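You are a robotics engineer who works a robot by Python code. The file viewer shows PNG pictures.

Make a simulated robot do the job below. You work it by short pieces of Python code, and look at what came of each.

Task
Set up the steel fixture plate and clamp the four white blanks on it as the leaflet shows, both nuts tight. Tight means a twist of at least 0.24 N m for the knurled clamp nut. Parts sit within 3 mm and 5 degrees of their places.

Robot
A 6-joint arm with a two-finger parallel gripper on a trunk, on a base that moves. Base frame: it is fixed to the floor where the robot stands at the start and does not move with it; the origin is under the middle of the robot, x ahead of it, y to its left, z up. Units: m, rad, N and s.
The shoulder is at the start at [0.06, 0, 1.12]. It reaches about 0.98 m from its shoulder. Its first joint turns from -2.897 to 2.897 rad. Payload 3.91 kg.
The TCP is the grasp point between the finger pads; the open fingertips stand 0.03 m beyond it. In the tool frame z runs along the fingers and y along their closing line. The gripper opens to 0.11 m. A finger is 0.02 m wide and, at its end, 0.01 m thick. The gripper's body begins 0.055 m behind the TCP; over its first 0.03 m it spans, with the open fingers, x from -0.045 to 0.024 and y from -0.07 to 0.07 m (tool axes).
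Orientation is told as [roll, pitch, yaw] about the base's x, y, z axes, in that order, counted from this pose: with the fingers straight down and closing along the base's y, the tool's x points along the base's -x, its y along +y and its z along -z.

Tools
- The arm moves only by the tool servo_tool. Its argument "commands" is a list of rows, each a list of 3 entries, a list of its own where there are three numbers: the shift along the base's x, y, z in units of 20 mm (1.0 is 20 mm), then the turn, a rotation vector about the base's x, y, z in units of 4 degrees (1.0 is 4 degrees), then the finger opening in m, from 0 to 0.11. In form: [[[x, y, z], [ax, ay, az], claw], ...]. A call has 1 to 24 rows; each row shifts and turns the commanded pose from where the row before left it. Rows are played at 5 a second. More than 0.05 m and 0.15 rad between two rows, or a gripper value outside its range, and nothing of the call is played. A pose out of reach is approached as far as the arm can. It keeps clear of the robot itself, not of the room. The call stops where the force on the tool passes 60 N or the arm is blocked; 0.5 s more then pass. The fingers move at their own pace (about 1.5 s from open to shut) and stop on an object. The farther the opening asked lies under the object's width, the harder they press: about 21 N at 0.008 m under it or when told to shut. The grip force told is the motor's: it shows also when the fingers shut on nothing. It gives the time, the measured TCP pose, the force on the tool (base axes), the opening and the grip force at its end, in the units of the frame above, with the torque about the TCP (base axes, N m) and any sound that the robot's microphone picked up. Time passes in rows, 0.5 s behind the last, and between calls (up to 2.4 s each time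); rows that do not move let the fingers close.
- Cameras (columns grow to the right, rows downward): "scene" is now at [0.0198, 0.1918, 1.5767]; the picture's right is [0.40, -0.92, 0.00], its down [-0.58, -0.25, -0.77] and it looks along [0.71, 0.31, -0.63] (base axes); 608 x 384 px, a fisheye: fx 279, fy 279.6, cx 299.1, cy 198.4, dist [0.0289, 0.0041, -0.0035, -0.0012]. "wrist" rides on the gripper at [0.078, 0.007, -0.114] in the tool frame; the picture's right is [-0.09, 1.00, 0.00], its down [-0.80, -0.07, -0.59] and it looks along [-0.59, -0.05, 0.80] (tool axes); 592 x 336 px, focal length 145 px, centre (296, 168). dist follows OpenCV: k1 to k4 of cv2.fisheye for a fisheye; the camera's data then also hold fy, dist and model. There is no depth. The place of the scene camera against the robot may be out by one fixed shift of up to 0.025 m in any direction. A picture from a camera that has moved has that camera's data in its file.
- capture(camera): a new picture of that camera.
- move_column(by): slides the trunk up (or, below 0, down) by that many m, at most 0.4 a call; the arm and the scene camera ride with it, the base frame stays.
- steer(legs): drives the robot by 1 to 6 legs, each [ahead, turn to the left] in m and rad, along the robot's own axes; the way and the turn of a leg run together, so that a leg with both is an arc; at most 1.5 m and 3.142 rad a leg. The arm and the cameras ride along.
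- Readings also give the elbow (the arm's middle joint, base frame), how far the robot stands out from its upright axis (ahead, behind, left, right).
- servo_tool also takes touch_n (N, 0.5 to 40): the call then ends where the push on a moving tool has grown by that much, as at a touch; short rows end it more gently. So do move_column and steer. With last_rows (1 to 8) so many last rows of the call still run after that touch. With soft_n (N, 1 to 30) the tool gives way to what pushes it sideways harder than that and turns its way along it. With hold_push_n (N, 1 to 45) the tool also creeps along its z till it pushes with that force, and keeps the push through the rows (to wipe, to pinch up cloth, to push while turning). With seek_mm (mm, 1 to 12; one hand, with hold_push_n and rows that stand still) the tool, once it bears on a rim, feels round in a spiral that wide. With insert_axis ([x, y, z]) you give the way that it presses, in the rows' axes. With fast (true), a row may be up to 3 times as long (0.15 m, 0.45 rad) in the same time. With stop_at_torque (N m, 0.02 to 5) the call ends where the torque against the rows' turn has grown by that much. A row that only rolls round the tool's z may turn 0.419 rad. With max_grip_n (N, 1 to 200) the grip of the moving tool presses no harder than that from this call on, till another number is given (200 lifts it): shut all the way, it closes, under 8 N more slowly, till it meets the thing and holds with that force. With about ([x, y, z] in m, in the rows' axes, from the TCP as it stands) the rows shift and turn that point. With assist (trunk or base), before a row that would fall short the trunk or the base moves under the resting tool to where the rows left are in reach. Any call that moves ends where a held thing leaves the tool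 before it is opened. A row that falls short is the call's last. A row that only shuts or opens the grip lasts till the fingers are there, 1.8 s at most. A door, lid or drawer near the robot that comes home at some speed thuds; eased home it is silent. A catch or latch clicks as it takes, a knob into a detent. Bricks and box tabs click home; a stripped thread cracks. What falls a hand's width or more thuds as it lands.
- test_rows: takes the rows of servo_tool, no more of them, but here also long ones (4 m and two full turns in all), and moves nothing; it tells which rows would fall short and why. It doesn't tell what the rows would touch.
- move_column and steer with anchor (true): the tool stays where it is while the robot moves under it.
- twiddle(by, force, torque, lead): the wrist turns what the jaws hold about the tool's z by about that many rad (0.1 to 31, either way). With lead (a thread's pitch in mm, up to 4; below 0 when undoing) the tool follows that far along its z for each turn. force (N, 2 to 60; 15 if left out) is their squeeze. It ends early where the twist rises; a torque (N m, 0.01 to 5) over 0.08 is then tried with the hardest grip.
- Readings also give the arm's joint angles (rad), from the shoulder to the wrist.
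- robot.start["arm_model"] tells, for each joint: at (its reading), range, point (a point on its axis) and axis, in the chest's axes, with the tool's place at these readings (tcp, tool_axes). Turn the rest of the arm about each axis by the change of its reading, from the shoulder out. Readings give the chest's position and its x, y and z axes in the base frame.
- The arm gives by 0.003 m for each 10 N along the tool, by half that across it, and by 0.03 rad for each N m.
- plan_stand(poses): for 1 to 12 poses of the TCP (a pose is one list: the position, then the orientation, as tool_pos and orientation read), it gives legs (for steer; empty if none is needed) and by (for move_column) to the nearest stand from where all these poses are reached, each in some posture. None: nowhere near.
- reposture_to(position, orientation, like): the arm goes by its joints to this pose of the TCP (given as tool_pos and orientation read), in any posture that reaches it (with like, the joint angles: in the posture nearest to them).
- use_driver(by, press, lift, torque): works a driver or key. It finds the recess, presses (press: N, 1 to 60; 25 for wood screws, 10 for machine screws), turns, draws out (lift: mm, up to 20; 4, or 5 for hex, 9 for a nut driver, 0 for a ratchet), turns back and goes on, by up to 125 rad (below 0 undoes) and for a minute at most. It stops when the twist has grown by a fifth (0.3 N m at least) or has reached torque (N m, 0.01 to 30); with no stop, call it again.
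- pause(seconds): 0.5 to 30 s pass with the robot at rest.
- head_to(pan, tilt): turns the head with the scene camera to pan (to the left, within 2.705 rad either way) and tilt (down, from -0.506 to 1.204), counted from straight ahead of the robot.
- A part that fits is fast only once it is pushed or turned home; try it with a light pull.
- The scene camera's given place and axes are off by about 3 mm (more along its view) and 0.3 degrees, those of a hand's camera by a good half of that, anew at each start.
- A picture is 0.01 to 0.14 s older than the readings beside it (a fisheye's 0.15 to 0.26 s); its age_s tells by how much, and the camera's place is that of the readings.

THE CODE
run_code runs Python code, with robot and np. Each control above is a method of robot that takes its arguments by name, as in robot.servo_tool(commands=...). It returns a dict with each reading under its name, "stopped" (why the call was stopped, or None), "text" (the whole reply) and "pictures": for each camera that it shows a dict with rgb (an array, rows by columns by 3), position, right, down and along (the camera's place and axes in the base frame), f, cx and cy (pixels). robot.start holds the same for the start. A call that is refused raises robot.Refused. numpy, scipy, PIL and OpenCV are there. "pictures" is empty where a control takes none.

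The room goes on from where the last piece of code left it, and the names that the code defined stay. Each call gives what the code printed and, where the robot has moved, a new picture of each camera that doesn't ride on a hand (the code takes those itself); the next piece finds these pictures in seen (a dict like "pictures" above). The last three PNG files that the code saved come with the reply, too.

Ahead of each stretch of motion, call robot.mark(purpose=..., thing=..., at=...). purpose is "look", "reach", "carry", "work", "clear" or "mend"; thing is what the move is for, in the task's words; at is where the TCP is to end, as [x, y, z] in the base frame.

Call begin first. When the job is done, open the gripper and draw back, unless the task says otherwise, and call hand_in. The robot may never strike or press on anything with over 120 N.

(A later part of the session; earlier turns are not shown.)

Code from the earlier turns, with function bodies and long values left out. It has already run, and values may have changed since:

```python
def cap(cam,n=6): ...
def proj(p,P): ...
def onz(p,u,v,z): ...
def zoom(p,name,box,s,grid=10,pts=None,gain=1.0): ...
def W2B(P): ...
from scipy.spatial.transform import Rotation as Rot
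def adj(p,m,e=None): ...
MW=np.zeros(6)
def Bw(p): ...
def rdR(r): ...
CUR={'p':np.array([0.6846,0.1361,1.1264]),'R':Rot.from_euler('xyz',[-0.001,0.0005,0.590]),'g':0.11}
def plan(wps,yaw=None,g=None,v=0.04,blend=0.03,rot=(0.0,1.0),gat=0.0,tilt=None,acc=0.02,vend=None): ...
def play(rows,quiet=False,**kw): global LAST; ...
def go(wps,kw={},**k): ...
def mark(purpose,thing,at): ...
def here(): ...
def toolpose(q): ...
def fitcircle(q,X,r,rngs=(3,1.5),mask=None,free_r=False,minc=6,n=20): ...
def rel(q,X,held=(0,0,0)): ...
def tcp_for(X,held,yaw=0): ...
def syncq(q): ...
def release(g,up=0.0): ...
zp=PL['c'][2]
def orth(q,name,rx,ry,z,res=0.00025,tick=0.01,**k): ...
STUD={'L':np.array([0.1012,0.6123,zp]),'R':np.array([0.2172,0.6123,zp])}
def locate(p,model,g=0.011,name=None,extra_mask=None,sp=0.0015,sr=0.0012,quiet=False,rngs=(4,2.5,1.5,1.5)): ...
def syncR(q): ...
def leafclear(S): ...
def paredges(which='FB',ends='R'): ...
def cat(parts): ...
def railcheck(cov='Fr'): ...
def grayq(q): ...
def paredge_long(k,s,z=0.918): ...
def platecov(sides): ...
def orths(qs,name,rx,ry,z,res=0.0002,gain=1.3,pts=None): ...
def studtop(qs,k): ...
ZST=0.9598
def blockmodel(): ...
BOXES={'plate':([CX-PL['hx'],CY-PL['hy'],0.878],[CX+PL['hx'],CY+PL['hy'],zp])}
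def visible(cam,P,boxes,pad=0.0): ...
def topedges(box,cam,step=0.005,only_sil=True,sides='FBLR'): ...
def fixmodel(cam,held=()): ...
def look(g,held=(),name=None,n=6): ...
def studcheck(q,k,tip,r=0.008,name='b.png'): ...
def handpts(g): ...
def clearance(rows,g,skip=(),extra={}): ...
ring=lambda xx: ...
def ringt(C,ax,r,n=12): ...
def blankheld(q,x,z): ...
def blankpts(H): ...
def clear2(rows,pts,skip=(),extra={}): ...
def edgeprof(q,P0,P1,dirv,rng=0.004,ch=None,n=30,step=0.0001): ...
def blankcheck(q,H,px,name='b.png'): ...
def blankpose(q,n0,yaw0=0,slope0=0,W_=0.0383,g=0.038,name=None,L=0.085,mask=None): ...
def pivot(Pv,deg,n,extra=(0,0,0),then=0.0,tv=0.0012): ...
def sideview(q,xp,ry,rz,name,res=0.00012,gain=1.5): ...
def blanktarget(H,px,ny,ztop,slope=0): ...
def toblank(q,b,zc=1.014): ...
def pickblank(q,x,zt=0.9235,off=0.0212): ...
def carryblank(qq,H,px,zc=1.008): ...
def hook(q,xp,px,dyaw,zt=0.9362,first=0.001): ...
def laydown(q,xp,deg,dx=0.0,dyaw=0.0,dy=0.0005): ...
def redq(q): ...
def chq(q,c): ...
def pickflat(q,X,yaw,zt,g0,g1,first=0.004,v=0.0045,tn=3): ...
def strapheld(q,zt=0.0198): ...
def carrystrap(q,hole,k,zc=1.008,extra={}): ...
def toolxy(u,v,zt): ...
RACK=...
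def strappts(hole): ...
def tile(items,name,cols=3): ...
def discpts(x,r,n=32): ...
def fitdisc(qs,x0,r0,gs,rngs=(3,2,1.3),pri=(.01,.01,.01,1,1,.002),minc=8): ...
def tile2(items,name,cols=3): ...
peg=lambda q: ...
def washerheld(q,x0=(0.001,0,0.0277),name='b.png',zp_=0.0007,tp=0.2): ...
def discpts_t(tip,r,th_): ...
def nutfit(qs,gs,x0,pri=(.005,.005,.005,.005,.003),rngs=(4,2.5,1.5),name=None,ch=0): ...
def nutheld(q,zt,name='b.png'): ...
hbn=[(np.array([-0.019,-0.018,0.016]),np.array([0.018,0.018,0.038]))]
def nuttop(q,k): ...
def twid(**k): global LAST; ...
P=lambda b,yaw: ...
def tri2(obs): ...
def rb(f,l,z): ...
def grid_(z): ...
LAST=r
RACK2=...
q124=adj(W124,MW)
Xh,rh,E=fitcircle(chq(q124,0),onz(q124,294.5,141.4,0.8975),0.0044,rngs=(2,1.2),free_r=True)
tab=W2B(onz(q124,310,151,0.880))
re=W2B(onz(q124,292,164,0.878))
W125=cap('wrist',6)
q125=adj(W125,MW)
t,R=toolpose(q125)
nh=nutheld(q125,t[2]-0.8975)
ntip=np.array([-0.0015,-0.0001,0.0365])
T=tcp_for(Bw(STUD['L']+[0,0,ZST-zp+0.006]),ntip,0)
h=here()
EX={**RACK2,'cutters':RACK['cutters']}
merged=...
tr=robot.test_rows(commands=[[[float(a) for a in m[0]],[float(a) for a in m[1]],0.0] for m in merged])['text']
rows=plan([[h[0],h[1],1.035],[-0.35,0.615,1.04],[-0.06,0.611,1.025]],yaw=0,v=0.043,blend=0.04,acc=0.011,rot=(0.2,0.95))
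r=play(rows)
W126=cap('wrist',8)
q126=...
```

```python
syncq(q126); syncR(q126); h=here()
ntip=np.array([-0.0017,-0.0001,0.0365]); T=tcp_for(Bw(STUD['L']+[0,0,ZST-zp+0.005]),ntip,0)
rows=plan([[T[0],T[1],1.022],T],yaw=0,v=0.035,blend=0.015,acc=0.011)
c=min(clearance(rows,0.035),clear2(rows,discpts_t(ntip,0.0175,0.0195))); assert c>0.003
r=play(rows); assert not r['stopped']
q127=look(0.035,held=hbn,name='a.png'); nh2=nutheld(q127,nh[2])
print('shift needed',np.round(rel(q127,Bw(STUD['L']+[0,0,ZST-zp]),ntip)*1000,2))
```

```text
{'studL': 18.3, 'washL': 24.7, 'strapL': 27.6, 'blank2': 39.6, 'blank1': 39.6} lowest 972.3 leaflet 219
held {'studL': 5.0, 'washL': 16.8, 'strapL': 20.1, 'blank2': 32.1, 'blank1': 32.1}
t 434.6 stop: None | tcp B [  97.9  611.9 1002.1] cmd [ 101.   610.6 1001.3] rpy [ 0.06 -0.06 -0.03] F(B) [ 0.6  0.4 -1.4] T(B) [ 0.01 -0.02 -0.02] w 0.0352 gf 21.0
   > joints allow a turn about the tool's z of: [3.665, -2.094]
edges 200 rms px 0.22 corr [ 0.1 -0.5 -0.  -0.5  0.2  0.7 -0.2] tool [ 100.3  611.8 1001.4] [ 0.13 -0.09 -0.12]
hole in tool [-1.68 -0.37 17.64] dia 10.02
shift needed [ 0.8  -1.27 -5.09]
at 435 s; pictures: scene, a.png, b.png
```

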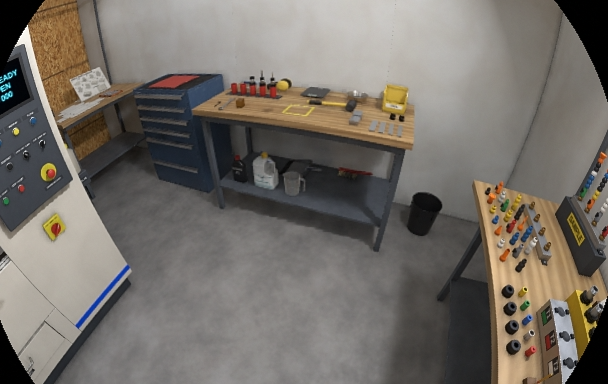

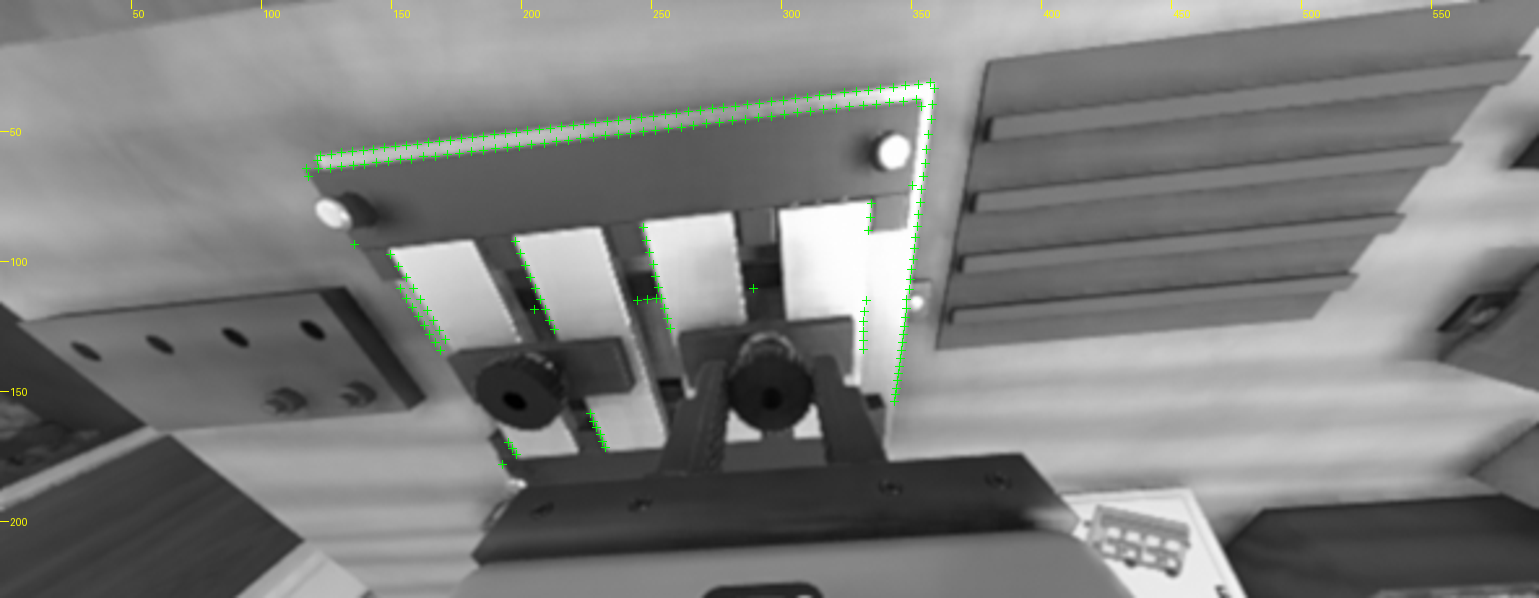

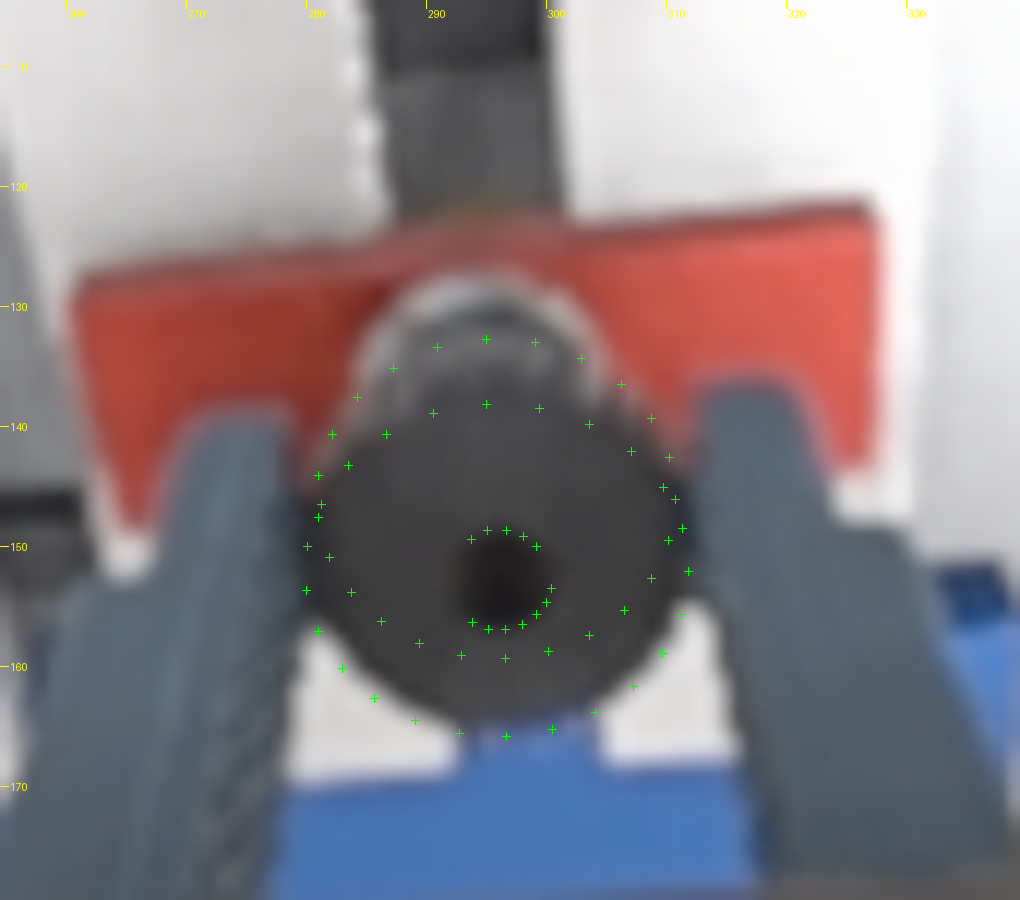

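```python
syncq(q127); syncR(q127); h=here()
rows=[[[float(a) for a in Bw([0.0007,-0.0011,-0.001])/0.02],[0,0,0],0.0]]+[[[0,0,-0.002/0.02],[0,0,0],0.0]]*7
r=play(rows,touch_n=4)
q128=look(0.035,held=hbn); nh2=nutheld(q128,nh[2])
print('shift needed',np.round(rel(q128,Bw(STUD['L']+[0,0,ZST-zp]),np.r_[nh2[:2],0.0365])*1000,2)); nuttop(q128,'L')
```

```text
t 436.4 stop: stopped in row 7: the force on the tool changed by as much as was asked; the commanded pose now lies on the row's line, as far along as the tool got | tcp B [ 98.6 609.4 995.4] cmd [ 98.6 609.4 995.4] rpy [ 0.06 -0.06 -0.03] F(B) [ 0.1  0.4 -0.4] T(B) [ 0.04 -0.01  0.  ] w 0.0352 gf 20.9
   > joints allow a turn about the tool's z of: [3.665, -2.094]
   > stopped in row 7: the force on the tool changed by as much as was asked; the commanded pose now lies on the row's line, as far along as the tool got
edges 200 rms px 0.26 corr [ 1.5  0.  -0.4 -0.5  0.1  0.8 -0.2] tool [101.1 610.1 995.4] [ 0.07 -0.11 -0.13]
hole in tool [-1.7  -0.19 17.64] dia 9.81
shift needed [-0.12  0.45  0.93]
nut top z 976.9 miss 0.18
at 436 s; pictures: scene, b.png
```

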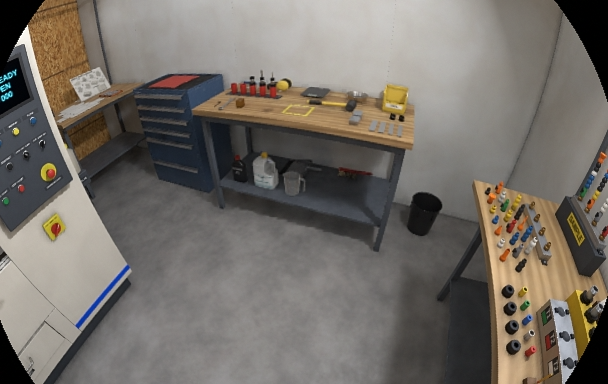

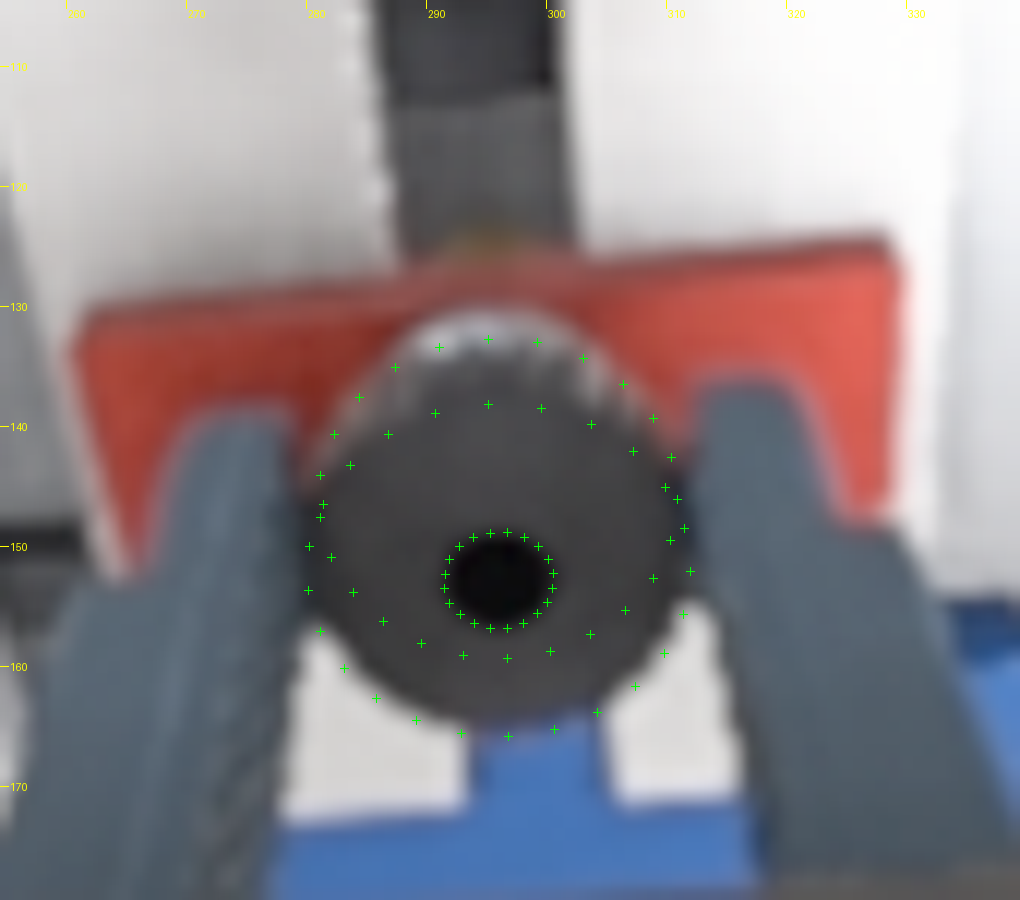

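```python
syncq(q128); h=here()
rows=[[[float(a) for a in Bw([-0.0001,0.0006,-0.0005])/0.02],[0,0,0],0.0]]+[[[0,0,-0.0012/0.02],[0,0,0],0.0]]*5
r=play(rows,touch_n=6)
q129=look(0.035,held=hbn); nh2=nutheld(q129,nh[2])
print('shift needed',np.round(rel(q129,Bw(STUD['L']+[0,0,ZST-zp]),np.r_[nh2[:2],0.0365])*1000,2)); nuttop(q129,'L')
```

```text
t 438.4 stop: stopped in row 6: the force on the tool changed by as much as was asked; the commanded pose now lies on the row's line, as far along as the tool got | tcp B [ 98.  610.6 992.7] cmd [ 98.  610.6 992.7] rpy [ 0.06 -0.11 -0.03] F(B) [-0.4 -0.3 -1.8] T(B) [-0.    0.01  0.  ] w 0.0351 gf 20.6
   > joints allow a turn about the tool's z of: [3.665, -2.094]
   > stopped in row 6: the force on the tool changed by as much as was asked; the commanded pose now lies on the row's line, as far along as the tool got
edges 196 rms px 0.24 corr [ 1.4  2.1 -0.  -0.2  0.1  1.  -0.2] tool [101.  611.1 992. ] [ 0.08 -0.12 -0.12]
hole in tool [-2.13 -0.18 17.64] dia 9.78
shift needed [-0.07 -1.04  4.28]
nut top z 976.1 miss 0.03
at 438 s; pictures: scene, b.png
```

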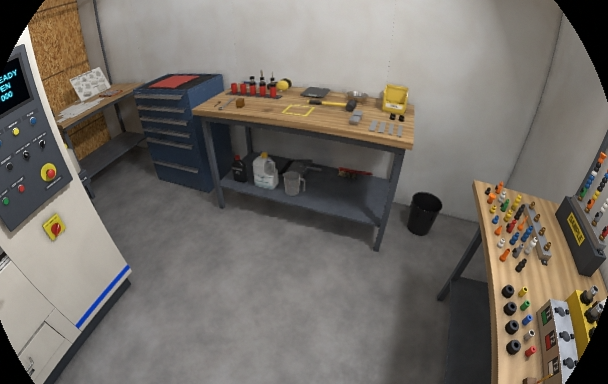

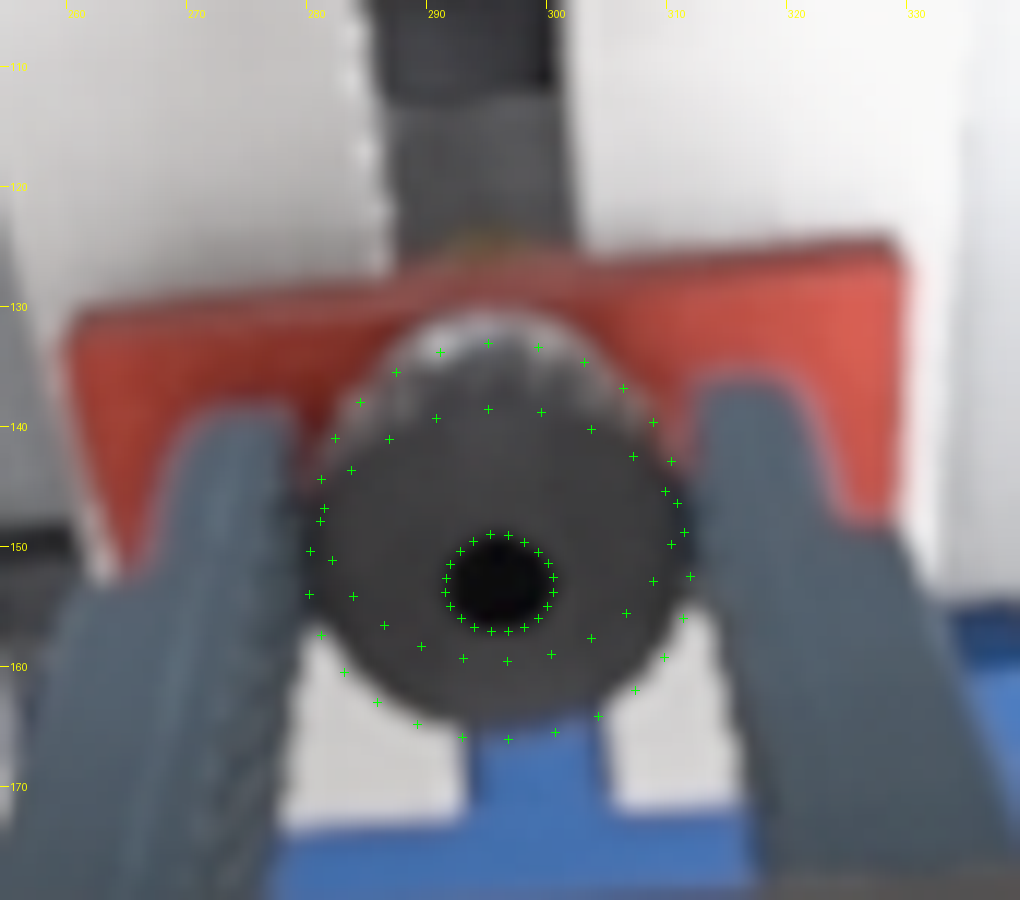

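```python
syncq(q129); h=here(); d=np.array([STUD['L'][0]-h[0],STUD['L'][1]-h[1],0.0]); print(np.round(d*1000,2))
mark('work','knurled clamp nut',[0.1011,0.6123,0.986])
n=22; da=-0.147; rows=[]; prev=-d
for i in range(1,n+1):
    p=Rot.from_euler('z',da*i).apply(-d); rows.append([[float(a) for a in Bw(p-prev)/0.02],[0,0,float(da/np.radians(4))],0.0]); prev=p
r=play(rows,hold_push_n=4,stop_at_torque=0.15)
q130=look(0.035,held=hbn,name='a.png'); nh2=nutheld(q130,nh[2]); nuttop(q130,'L')
print('shift needed',np.round(rel(q130,Bw(STUD['L']+[0,0,ZST-zp]),[0,0,0.0365])*1000,2))
```

```text
[0.06 1.17 0.  ]
t 443.2 stop: None | tcp B [100.2 613.4 990.9] cmd [100.2 613.4 990.9] rpy [ 6.0000e-02  3.4000e-01 -1.8538e+02] F(B) [1.3 3.2 2.4] T(B) [0.01 0.01 0.  ] w 0.0351 gf 21.6
   > joints allow a turn about the tool's z of: [0.524, -5.411]
edges 167 rms px 0.4 corr [ 0.1 -1.2  0.7 -1.1 -0.6  2.3  0.1] tool [101.3 613.7 991.4] [ 1.6000e-01  2.3000e-01 -1.8544e+02]
hole in tool [-2.08 -0.15 17.63] dia 9.94
nut top z 974.9 miss 0.03
shift needed [-0.27 -1.49  4.88]
at 443 s; pictures: scene, a.png, b.png
```

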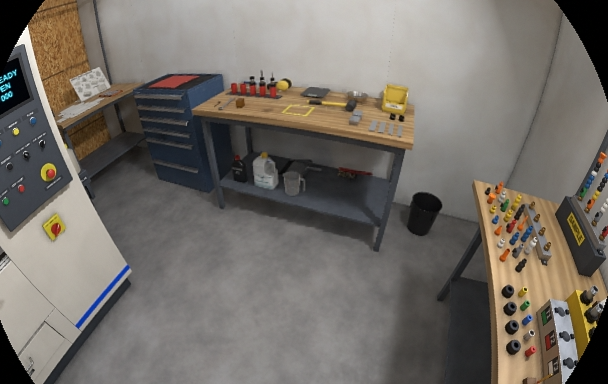

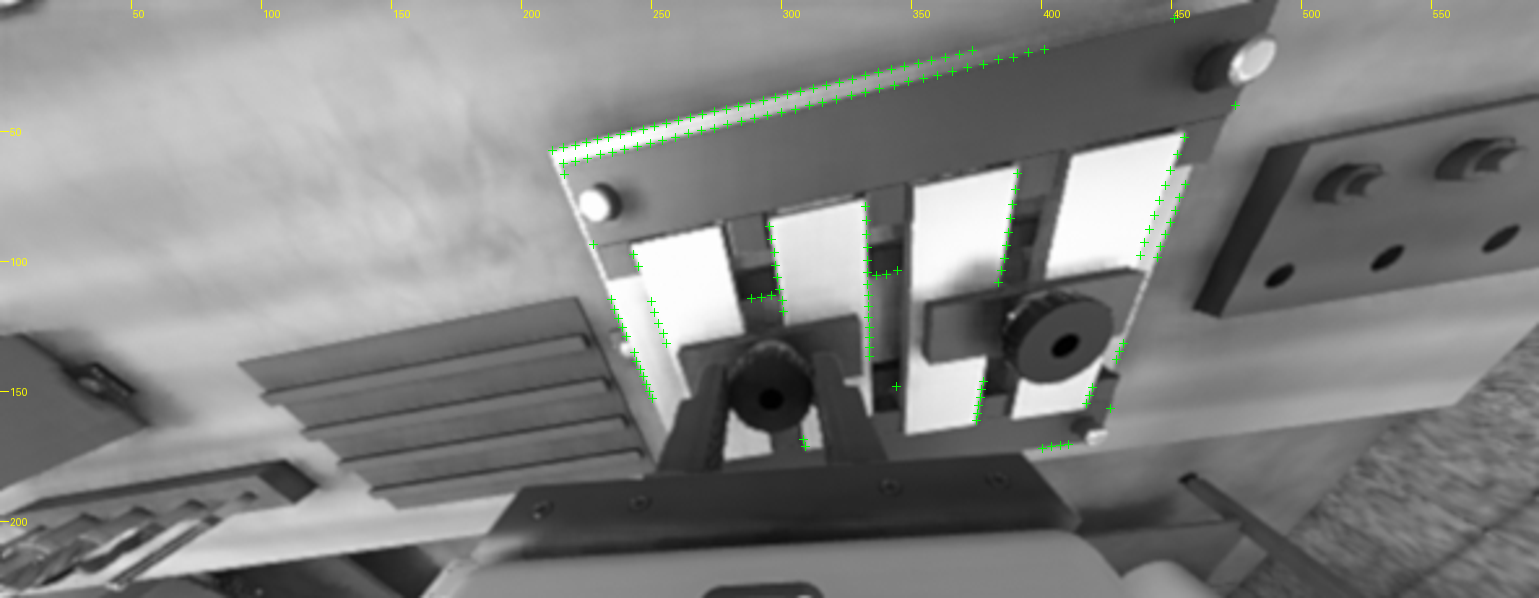

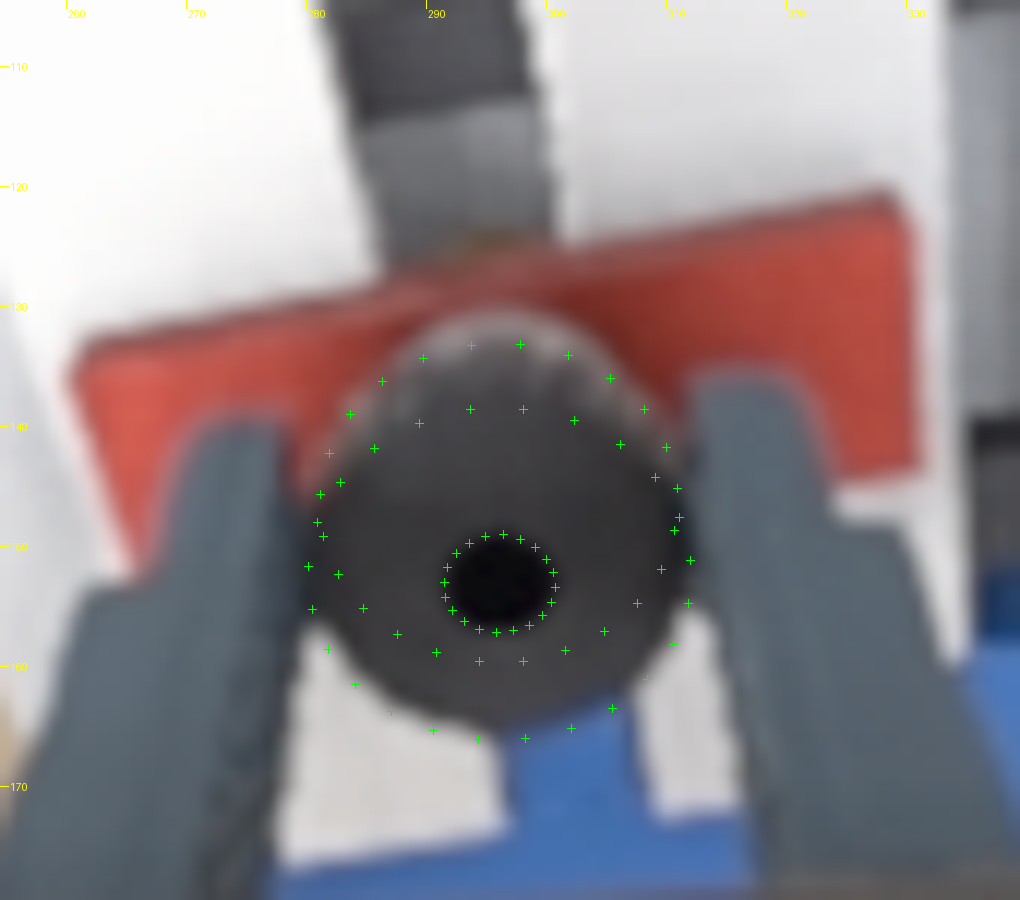

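```python
def rollrows(ang,g):
    zt=rdR(LAST).apply([0,0,-1.0]); n=int(np.ceil(abs(ang)/0.405))
    return [[[0,0,0],[float(a) for a in zt*(ang/n)/np.radians(4)],float(g)]]*n
def stroke(ang,shift=(0,0,0.0005)):
    rows=[[[0,0,0],[0,0,0],0.045],[[float(a) for a in Bw(shift)/0.02],[0,0,0.14/np.radians(4)],0.045]]+rollrows(-(ang-0.14),0.045)+[[[0,0,0],[0,0,0],0.0]]
    r=play(rows,quiet=True); assert not r['stopped'] and r['gripper_width']>0.033, r['text']
    r=play(rollrows(ang,0.0),hold_push_n=2.5,stop_at_torque=0.12)
    q=look(0.035,held=hbn); z=nuttop(q,'L'); return r,q,z
r,q131,z=stroke(5.2,(-0.0001,-0.0011,0.0006))
print('off axis',np.round(rel(q131,Bw(STUD['L']+[0,0,ZST-zp]),[0,0,0.0175])*1000,2)); nh2=nutheld(q131,nh[2])
```

```text
t 451.5 stop: None | tcp B [ 99.2 611.  988. ] cmd [ 99.2 611.  988. ] rpy [-6.000e-02  6.900e-01 -1.855e+02] F(B) [2.3 1.2 3. ] T(B) [ 0.03 -0.2   0.06] w 0.0353 gf 20.9
   > joints allow a turn about the tool's z of: [0.524, -5.411]
edges 166 rms px 0.31 corr [ 0.3 -0.4 -0.1 -0.7 -1.   0.6  0.1] tool [101.1 611.4 988. ] [ 4.0000e-02  7.4000e-01 -1.8555e+02]
nut top z 974.0 miss 0.03
off axis [ -0.05   0.64 -10.73]
hole in tool [-1.4  -0.29 17.62] dia 10.1
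at 452 s; pictures: scene, b.png
```

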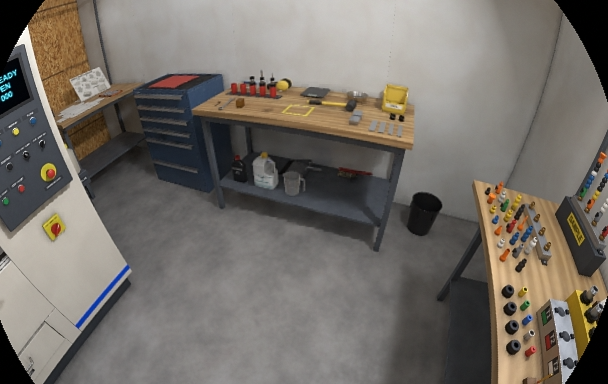

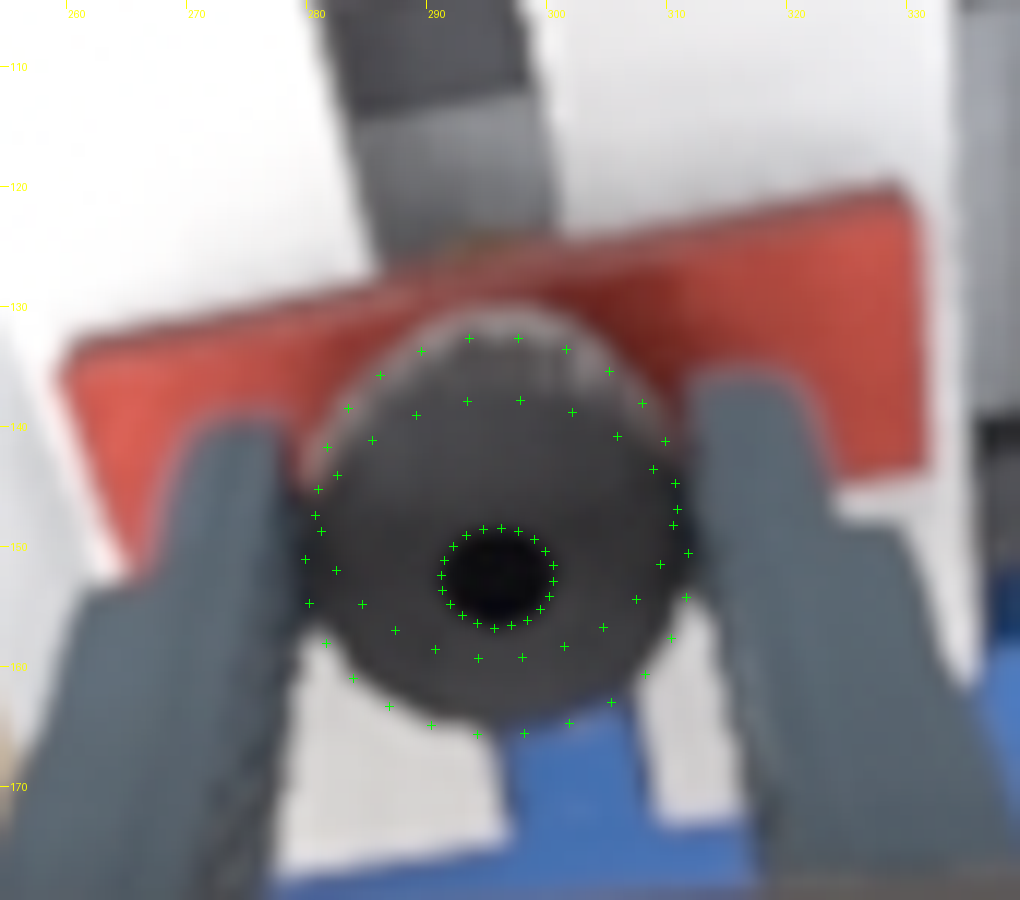

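```python
def rollrows(ang,g):
    n=int(np.ceil(abs(ang)/0.405)); return [[[0,0,0],[0,0,float(-(ang/n)/np.radians(4))],float(g)]]*n
def backrows(q,ang,ztool=0.0168,close=True):
    t,R=toolpose(q); fix=np.cross(R[:,2],[0,0,-1.0]); z=nuttop(q,'L'); h=W2B(t)
    sh=[STUD['L'][0]-h[0],STUD['L'][1]-h[1],z+ztool-h[2]]; print('shift',np.round(np.array(sh)*1000,1),'lean',round(np.degrees(np.linalg.norm(fix)),2))
    return [[[0,0,0],[0,0,0],0.045],[[float(a) for a in Bw(sh)/0.02],[float(a) for a in (0.8*fix+[0,0,0.14])/np.radians(4)],0.045]]+rollrows(-(ang-0.14),0.045)+([[[0,0,0],[0,0,0],0.0]] if close else [])
def stroke(q,ang):
    r=play(backrows(q,ang),quiet=True); assert not r['stopped'] and r['gripper_width']>0.033, r['text']
    r=play(rollrows(ang,0.0),hold_push_n=1.5,stop_at_torque=0.12)
    return r,look(0.035,held=hbn)
r,q132=stroke(q131,5.2); nuttop(q132,'L')
if not r['stopped']:
    r,q133=stroke(q132,5.2); nuttop(q133,'L'); nh2=nutheld(q133,nh[2])
```

```text
nut top z 974.0 miss 0.03
shift [-0.   0.9  2.8] lean 0.74
t 459.5 stop: None | tcp B [100.3 612.9 988.8] cmd [100.3 612.9 988.8] rpy [-1.1000e-01 -1.1000e-01 -1.8573e+02] F(B) [-0.1 -1.8  2.7] T(B) [-0.01 -0.    0.05] w 0.0354 gf 21.1
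   > joints allow a turn about the tool's z of: [0.524, -5.411]
edges 170 rms px 0.26 corr [-0.5 -0.2  1.  -0.8 -0.7  0.4 -0. ] tool [101.2 611.6 988.8] [-1.1000e-01 -2.8000e-01 -1.8588e+02]
nut top z 971.9 miss 0.02
nut top z 971.9 miss 0.02
shift [-0.1  0.7 -0.1] lean 0.3
t 467.3 stop: None | tcp B [ 98.8 612.5 987.2] cmd [ 98.8 612.5 987.2] rpy [  -0.29    0.29 -185.55] F(B) [ 2.5 -1.6 -0.4] T(B) [-0.   -0.08  0.03] w 0.0354 gf 21.1
   > joints allow a turn about the tool's z of: [0.524, -5.411]
edges 165 rms px 0.38 corr [-0.  -0.5 -0.  -0.9 -0.9  1.8  0.1] tool [101.3 612.2 986.9] [  -0.27    0.28 -185.61]
nut top z 971.4 miss 0.08
hole in tool [-1.18 -0.29 17.63] dia 9.97
at 467 s; pictures: scene, b.png
```

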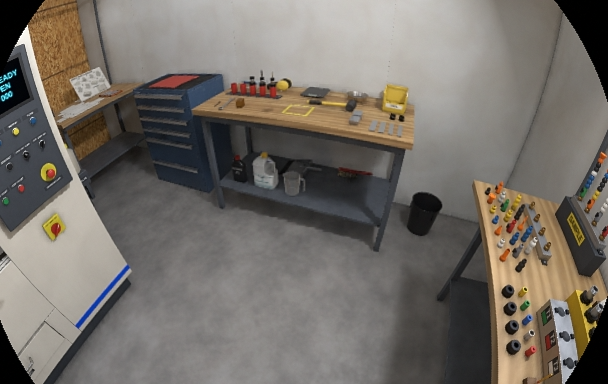

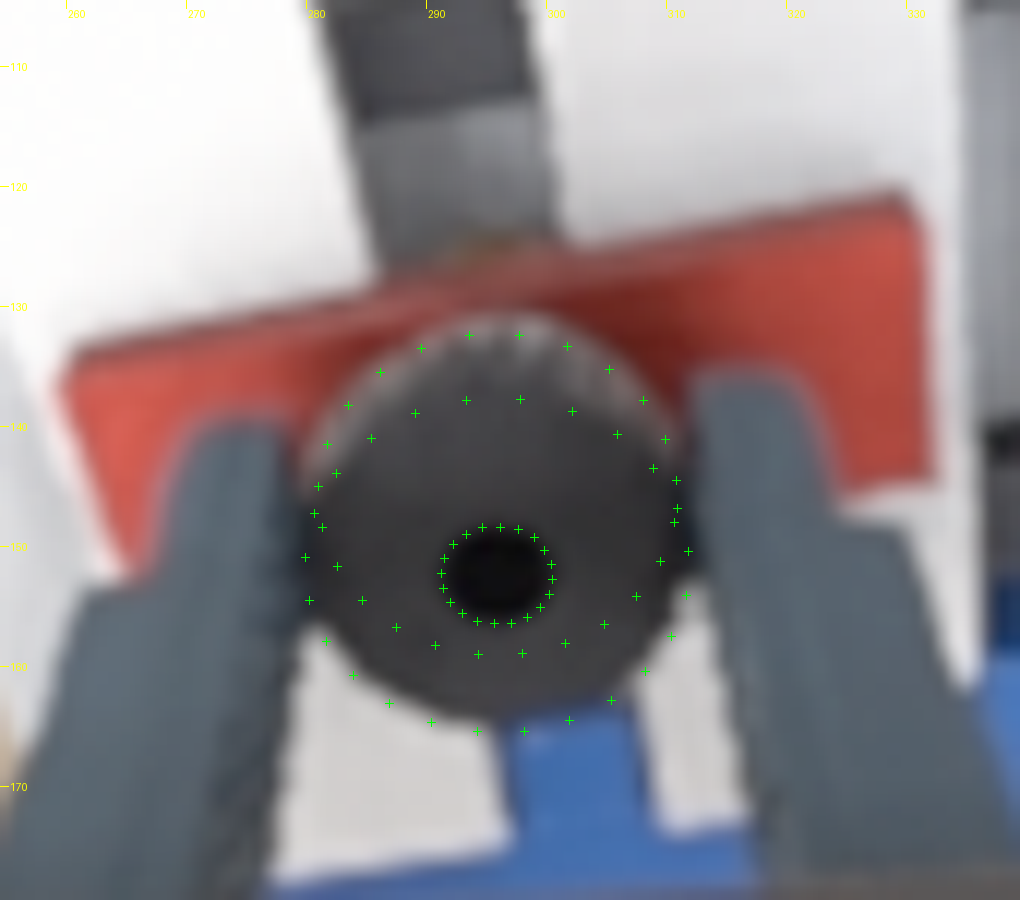

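```python
r=twid(by=20,force=15,torque=0.35,lead=1.5)
q134=look(0.053,held=hbn,name='a.png'); zoom(q134,'b.png',(240,105,350,180),10,10,gain=1.6); nuttop(q134,'L')
```

```text
t 526.8 stop: None | tcp B [ 99.1 612.3 984.2] cmd [ 99.1 612.3 984.2] rpy [-1.1000e-01  1.0300e+00 -1.9444e+02] F(B) [ 0.1  0.3 -0.3] T(B) [ 0.    0.04 -0.01] w 0.0545 gf 0.0
   > mean force: [-0.12, 0.07, 0.34]
   > fingers rolled: 15.882
   > strokes: 6
edges 154 rms px 0.3 corr [ 0.4 -0.2 -0.2 -0.7 -0.9  1.5  0.1] tool [101.4 612.  985.2] [-7.0000e-02  9.4000e-01 -1.9456e+02]
nut top z 969.6 miss 0.08
at 527 s; pictures: scene, a.png, b.png
```

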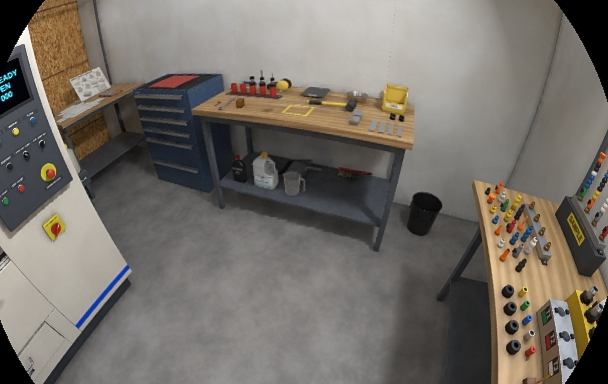

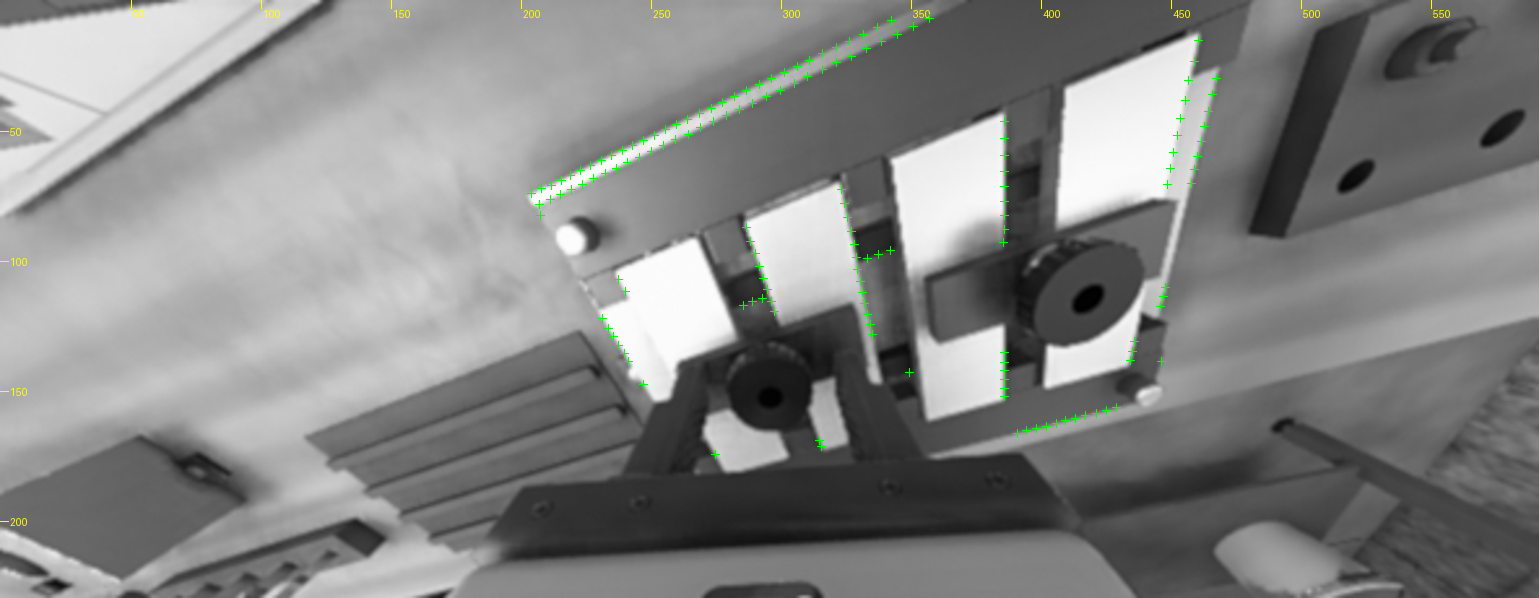

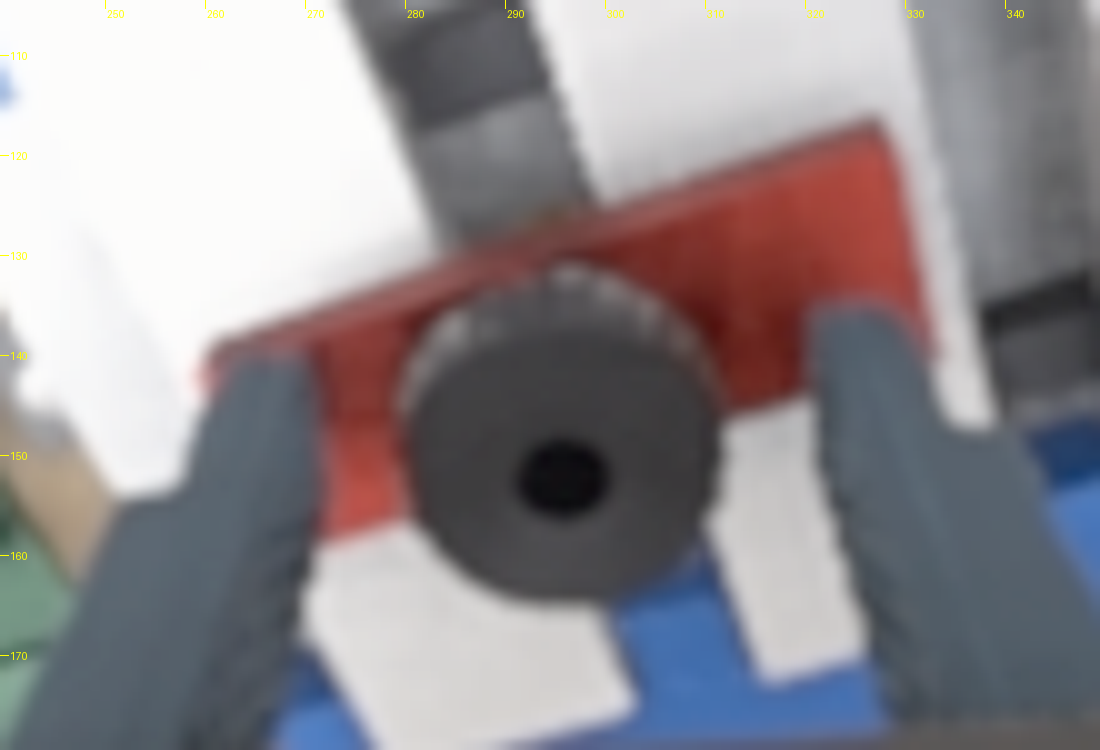

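```python
def nuttop2(q,k,z0=0.969):
    S_=STUD[k]; X,r_,E=fitcircle(chq(q,0),Bw([S_[0],S_[1],z0]),0.0047,rngs=(3,2,1.3),free_r=True); uv=proj(q,X)
    zs=np.arange(0.955,0.985,0.0001); d=[np.linalg.norm(W2B(onz(q,*uv,z))[:2]-S_[:2]) for z in zs]; i=int(np.argmin(d)); return round(zs[i]*1000,1),round(d[i]*1000,2)
for nme,z0 in (('q129',0.976),('q130',0.975),('q131',0.974),('q132',0.972),('q133',0.971),('q134',0.969)):
    q=globals()[nme]; print(nme,'L',nuttop2(q,'L',z0),'R',nuttop2(q,'R'))
print(LAST['text'])
```

```text
q129 L (np.float64(976.1), np.float64(0.03)) R (np.float64(969.3), np.float64(0.47))
q130 L (np.float64(974.9), np.float64(0.03)) R (np.float64(969.6), np.float64(0.51))
q131 L (np.float64(974.0), np.float64(0.03)) R (np.float64(969.5), np.float64(0.29))
q132 L (np.float64(971.9), np.float64(0.02)) R (np.float64(969.3), np.float64(0.12))
q133 L (np.float64(971.4), np.float64(0.08)) R (np.float64(969.7), np.float64(0.41))
q134 L (np.float64(969.6), np.float64(0.08)) R (np.float64(969.5), np.float64(0.26))
t: 526.8
tool_pos: [0.5713, 0.2416, 0.9842]
orientation: [-0.002, 0.018, -2.833]
force: [0.3, 0.1, -0.3]
mean force: [-0.12, 0.07, 0.34]
wrist_torque: [0.04, 0.02, -0.01]
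gripper_width: 0.0545
grip_force: 0.0
joint angles: [2.323, 0.52, 0.0, 1.684, 0.012, 0.923, 2.588]
elbow: [0.2559, 0.3149, 1.3791]
trunk travel left (down, up): [-0.475, 0.135]
robot x, y, heading: [0.0609, 0.3229, 2.083]
stands out: [0.26, 0.378, 0.273, 0.506]
chest position: [0.061, 0.3185, 1.0493]
chest axes: [[-0.4925, 0.8703, 0.0002], [-0.8703, -0.4925, 0.0], [0.0001, -0.0002, 1.0]]
head pan, tilt: [0.41, 0.684]
fingers rolled: 15.882
strokes: 6
at 527 s; pictures: none, as the robot has not moved
```

```python
mark('work','knurled clamp nut',[0.1011,0.6123,0.986])
rows=backrows(q134,2.4)[1:]
r=play(rows); assert not r['stopped'] and r['gripper_width']>0.033
r=play([[[0,0,0],[0,0,-0.05/np.radians(4)],0.0]]*12,stop_at_torque=0.33); print(r['text'])
```

```text
nut top z 969.6 miss 0.08
shift [-0.3  0.3  1.2] lean 0.95
t 529.3 stop: None | tcp B [ 99.2 612.7 987.5] cmd [ 98.8 612.7 985.4] rpy [ -0.11   0.29 -56.58] F(B) [-1.5 -0.9  0.1] T(B) [-0.02 -0.03  0.01] w 0.0347 gf 21.2
   > joints allow a turn about the tool's z of: [2.793, -3.142]
t 530.2 stop: stopped in row 3: the torque grew by the amount asked; the commanded pose is now the measured one | tcp B [ 99.5 612.9 987.4] cmd [ 99.5 612.9 987.4] rpy [ -0.11   0.23 -57.79] F(B) [-0.   1.1  1.2] T(B) [ 0.04  0.03 -0.02] w 0.0351 gf 21.0
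   > joints allow a turn about the tool's z of: [2.793, -3.142]
   > stopped in row 3: the torque grew by the amount asked; the commanded pose is now the measured one
t: 530.2
tool_pos: [0.572, 0.2416, 0.9874]
orientation: [-0.002, 0.004, -0.448]
force: [0.9, 0.6, 1.2]
wrist_torque: [0.05, -0.02, -0.02]
gripper_width: 0.0351
grip_force: 21.0
joint angles: [2.32, 0.525, 0.0, 1.669, -0.002, 0.951, 0.216]
elbow: [0.258, 0.3146, 1.3786]
joints allow a turn about the tool's z of: [2.793, -3.142]
trunk travel left (down, up): [-0.475, 0.135]
robot x, y, heading: [0.0609, 0.3229, 2.083]
stands out: [0.26, 0.376, 0.273, 0.467]
chest position: [0.061, 0.3186, 1.0493]
chest axes: [[-0.4925, 0.8703, 0.0002], [-0.8703, -0.4925, 0.0], [0.0001, -0.0001, 1.0]]
head pan, tilt: [0.41, 0.684]
stopped in row 3: the torque grew by the amount asked; the commanded pose is now the measured one
at 530 s; pictures: scene
```

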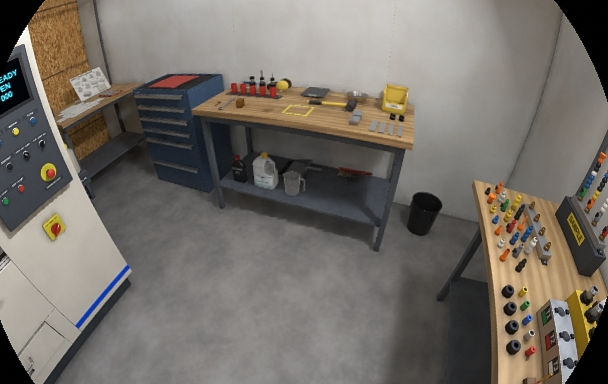

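```python
y0=LAST['orientation'][2]
r=play([[[0,0,0],[0,0,-0.011/np.radians(4)],0.0]]*2+[[[0,0,0],[0,0,0],0.0]]*2); print(r['text']); print('turned deg',np.degrees(r['orientation'][2]-y0))
```

```text
t 531.0 stop: None | tcp B [ 99.6 612.9 987.4] cmd [ 99.5 612.9 987.4] rpy [ -0.06   0.17 -58.36] F(B) [-0.7  0.3  0.6] T(B) [0.   0.04 0.31] w 0.0351 gf 21.3
   > mean force: [0.04, 0.33, 0.93]
   > joints allow a turn about the tool's z of: [2.618, -3.142]
t: 531.0
tool_pos: [0.5721, 0.2415, 0.9874]
orientation: [-0.001, 0.003, -0.458]
force: [-0.1, 0.8, 0.6]
mean force: [0.04, 0.33, 0.93]
wrist_torque: [0.04, 0.02, 0.31]
gripper_width: 0.0351
grip_force: 21.3
joint angles: [2.32, 0.525, 0.0, 1.669, -0.002, 0.953, 0.227]
elbow: [0.2592, 0.3162, 1.3796]
joints allow a turn about the tool's z of: [2.618, -3.142]
trunk travel left (down, up): [-0.475, 0.135]
robot x, y, heading: [0.0609, 0.3229, 2.083]
stands out: [0.26, 0.377, 0.273, 0.467]
chest position: [0.0609, 0.3186, 1.0493]
chest axes: [[-0.4925, 0.8703, 0.0001], [-0.8703, -0.4925, 0.0], [0.0001, -0.0001, 1.0]]
head pan, tilt: [0.41, 0.684]
turned deg -0.5729577951308238
at 531 s; pictures: scene
```

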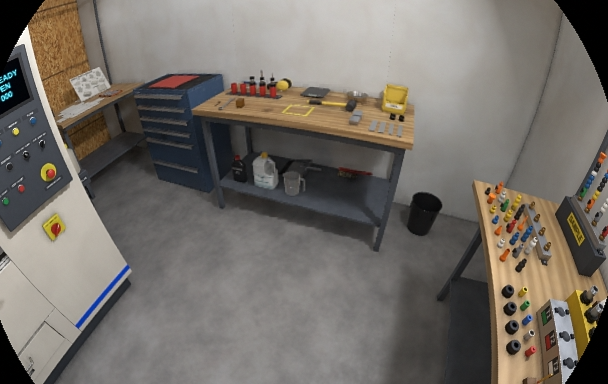

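```python
CUR['p']=np.array(LAST['tool_pos']); CUR['R']=rdR(LAST); h=here()
mark('clear','knurled clamp nut',[0.115,0.585,1.14]); release(0.05)
go([[h[0],h[1],1.05],[0.115,0.585,1.14]],g=0.11,gat=0.2,v=0.035)
BOXES['nutL']=([0.0836,0.5948,0.948],[0.1186,0.6298,0.969])
q135=look(0.11,name='c.png',n=8)
zoom(q135,'a.png',(130,0,470,230),3.5,0,gain=1.1)
orth(q135,'b.png',(0.0,0.32),(0.50,0.725),0.9327,res=0.00028,gain=1.1,pts=[(px+a,y) for px in (0.072,0.130,0.188,0.246) for a in (-0.019,0.019) for y in (0.5522,0.6722)])
print('L',nuttop2(q135,'L'),'R',nuttop2(q135,'R'))
```

```text
t 533.5 stop: None | tcp B [ 116.2  584.  1139.8] cmd [ 115.  585. 1140.] rpy [  0.11   0.17 -58.99] F(B) [-0.5  0.9 -0.4] T(B) [0.01 0.02 0.  ] w 0.1096 gf 0.1
   > joints allow a turn about the tool's z of: [2.793, -3.142]
edges 268 rms px 0.17 corr [ 0.9  1.3 -0.3  0.1 -0.3  1.1  0.2] tool [ 116.6  585.1 1140.4] [ -0.06   0.09 -59.03]
few edges 4
L (np.float64(970.0), np.float64(0.72)) R (np.float64(969.0), np.float64(0.0))
at 533 s; pictures: scene, c.png, a.png, b.png
```

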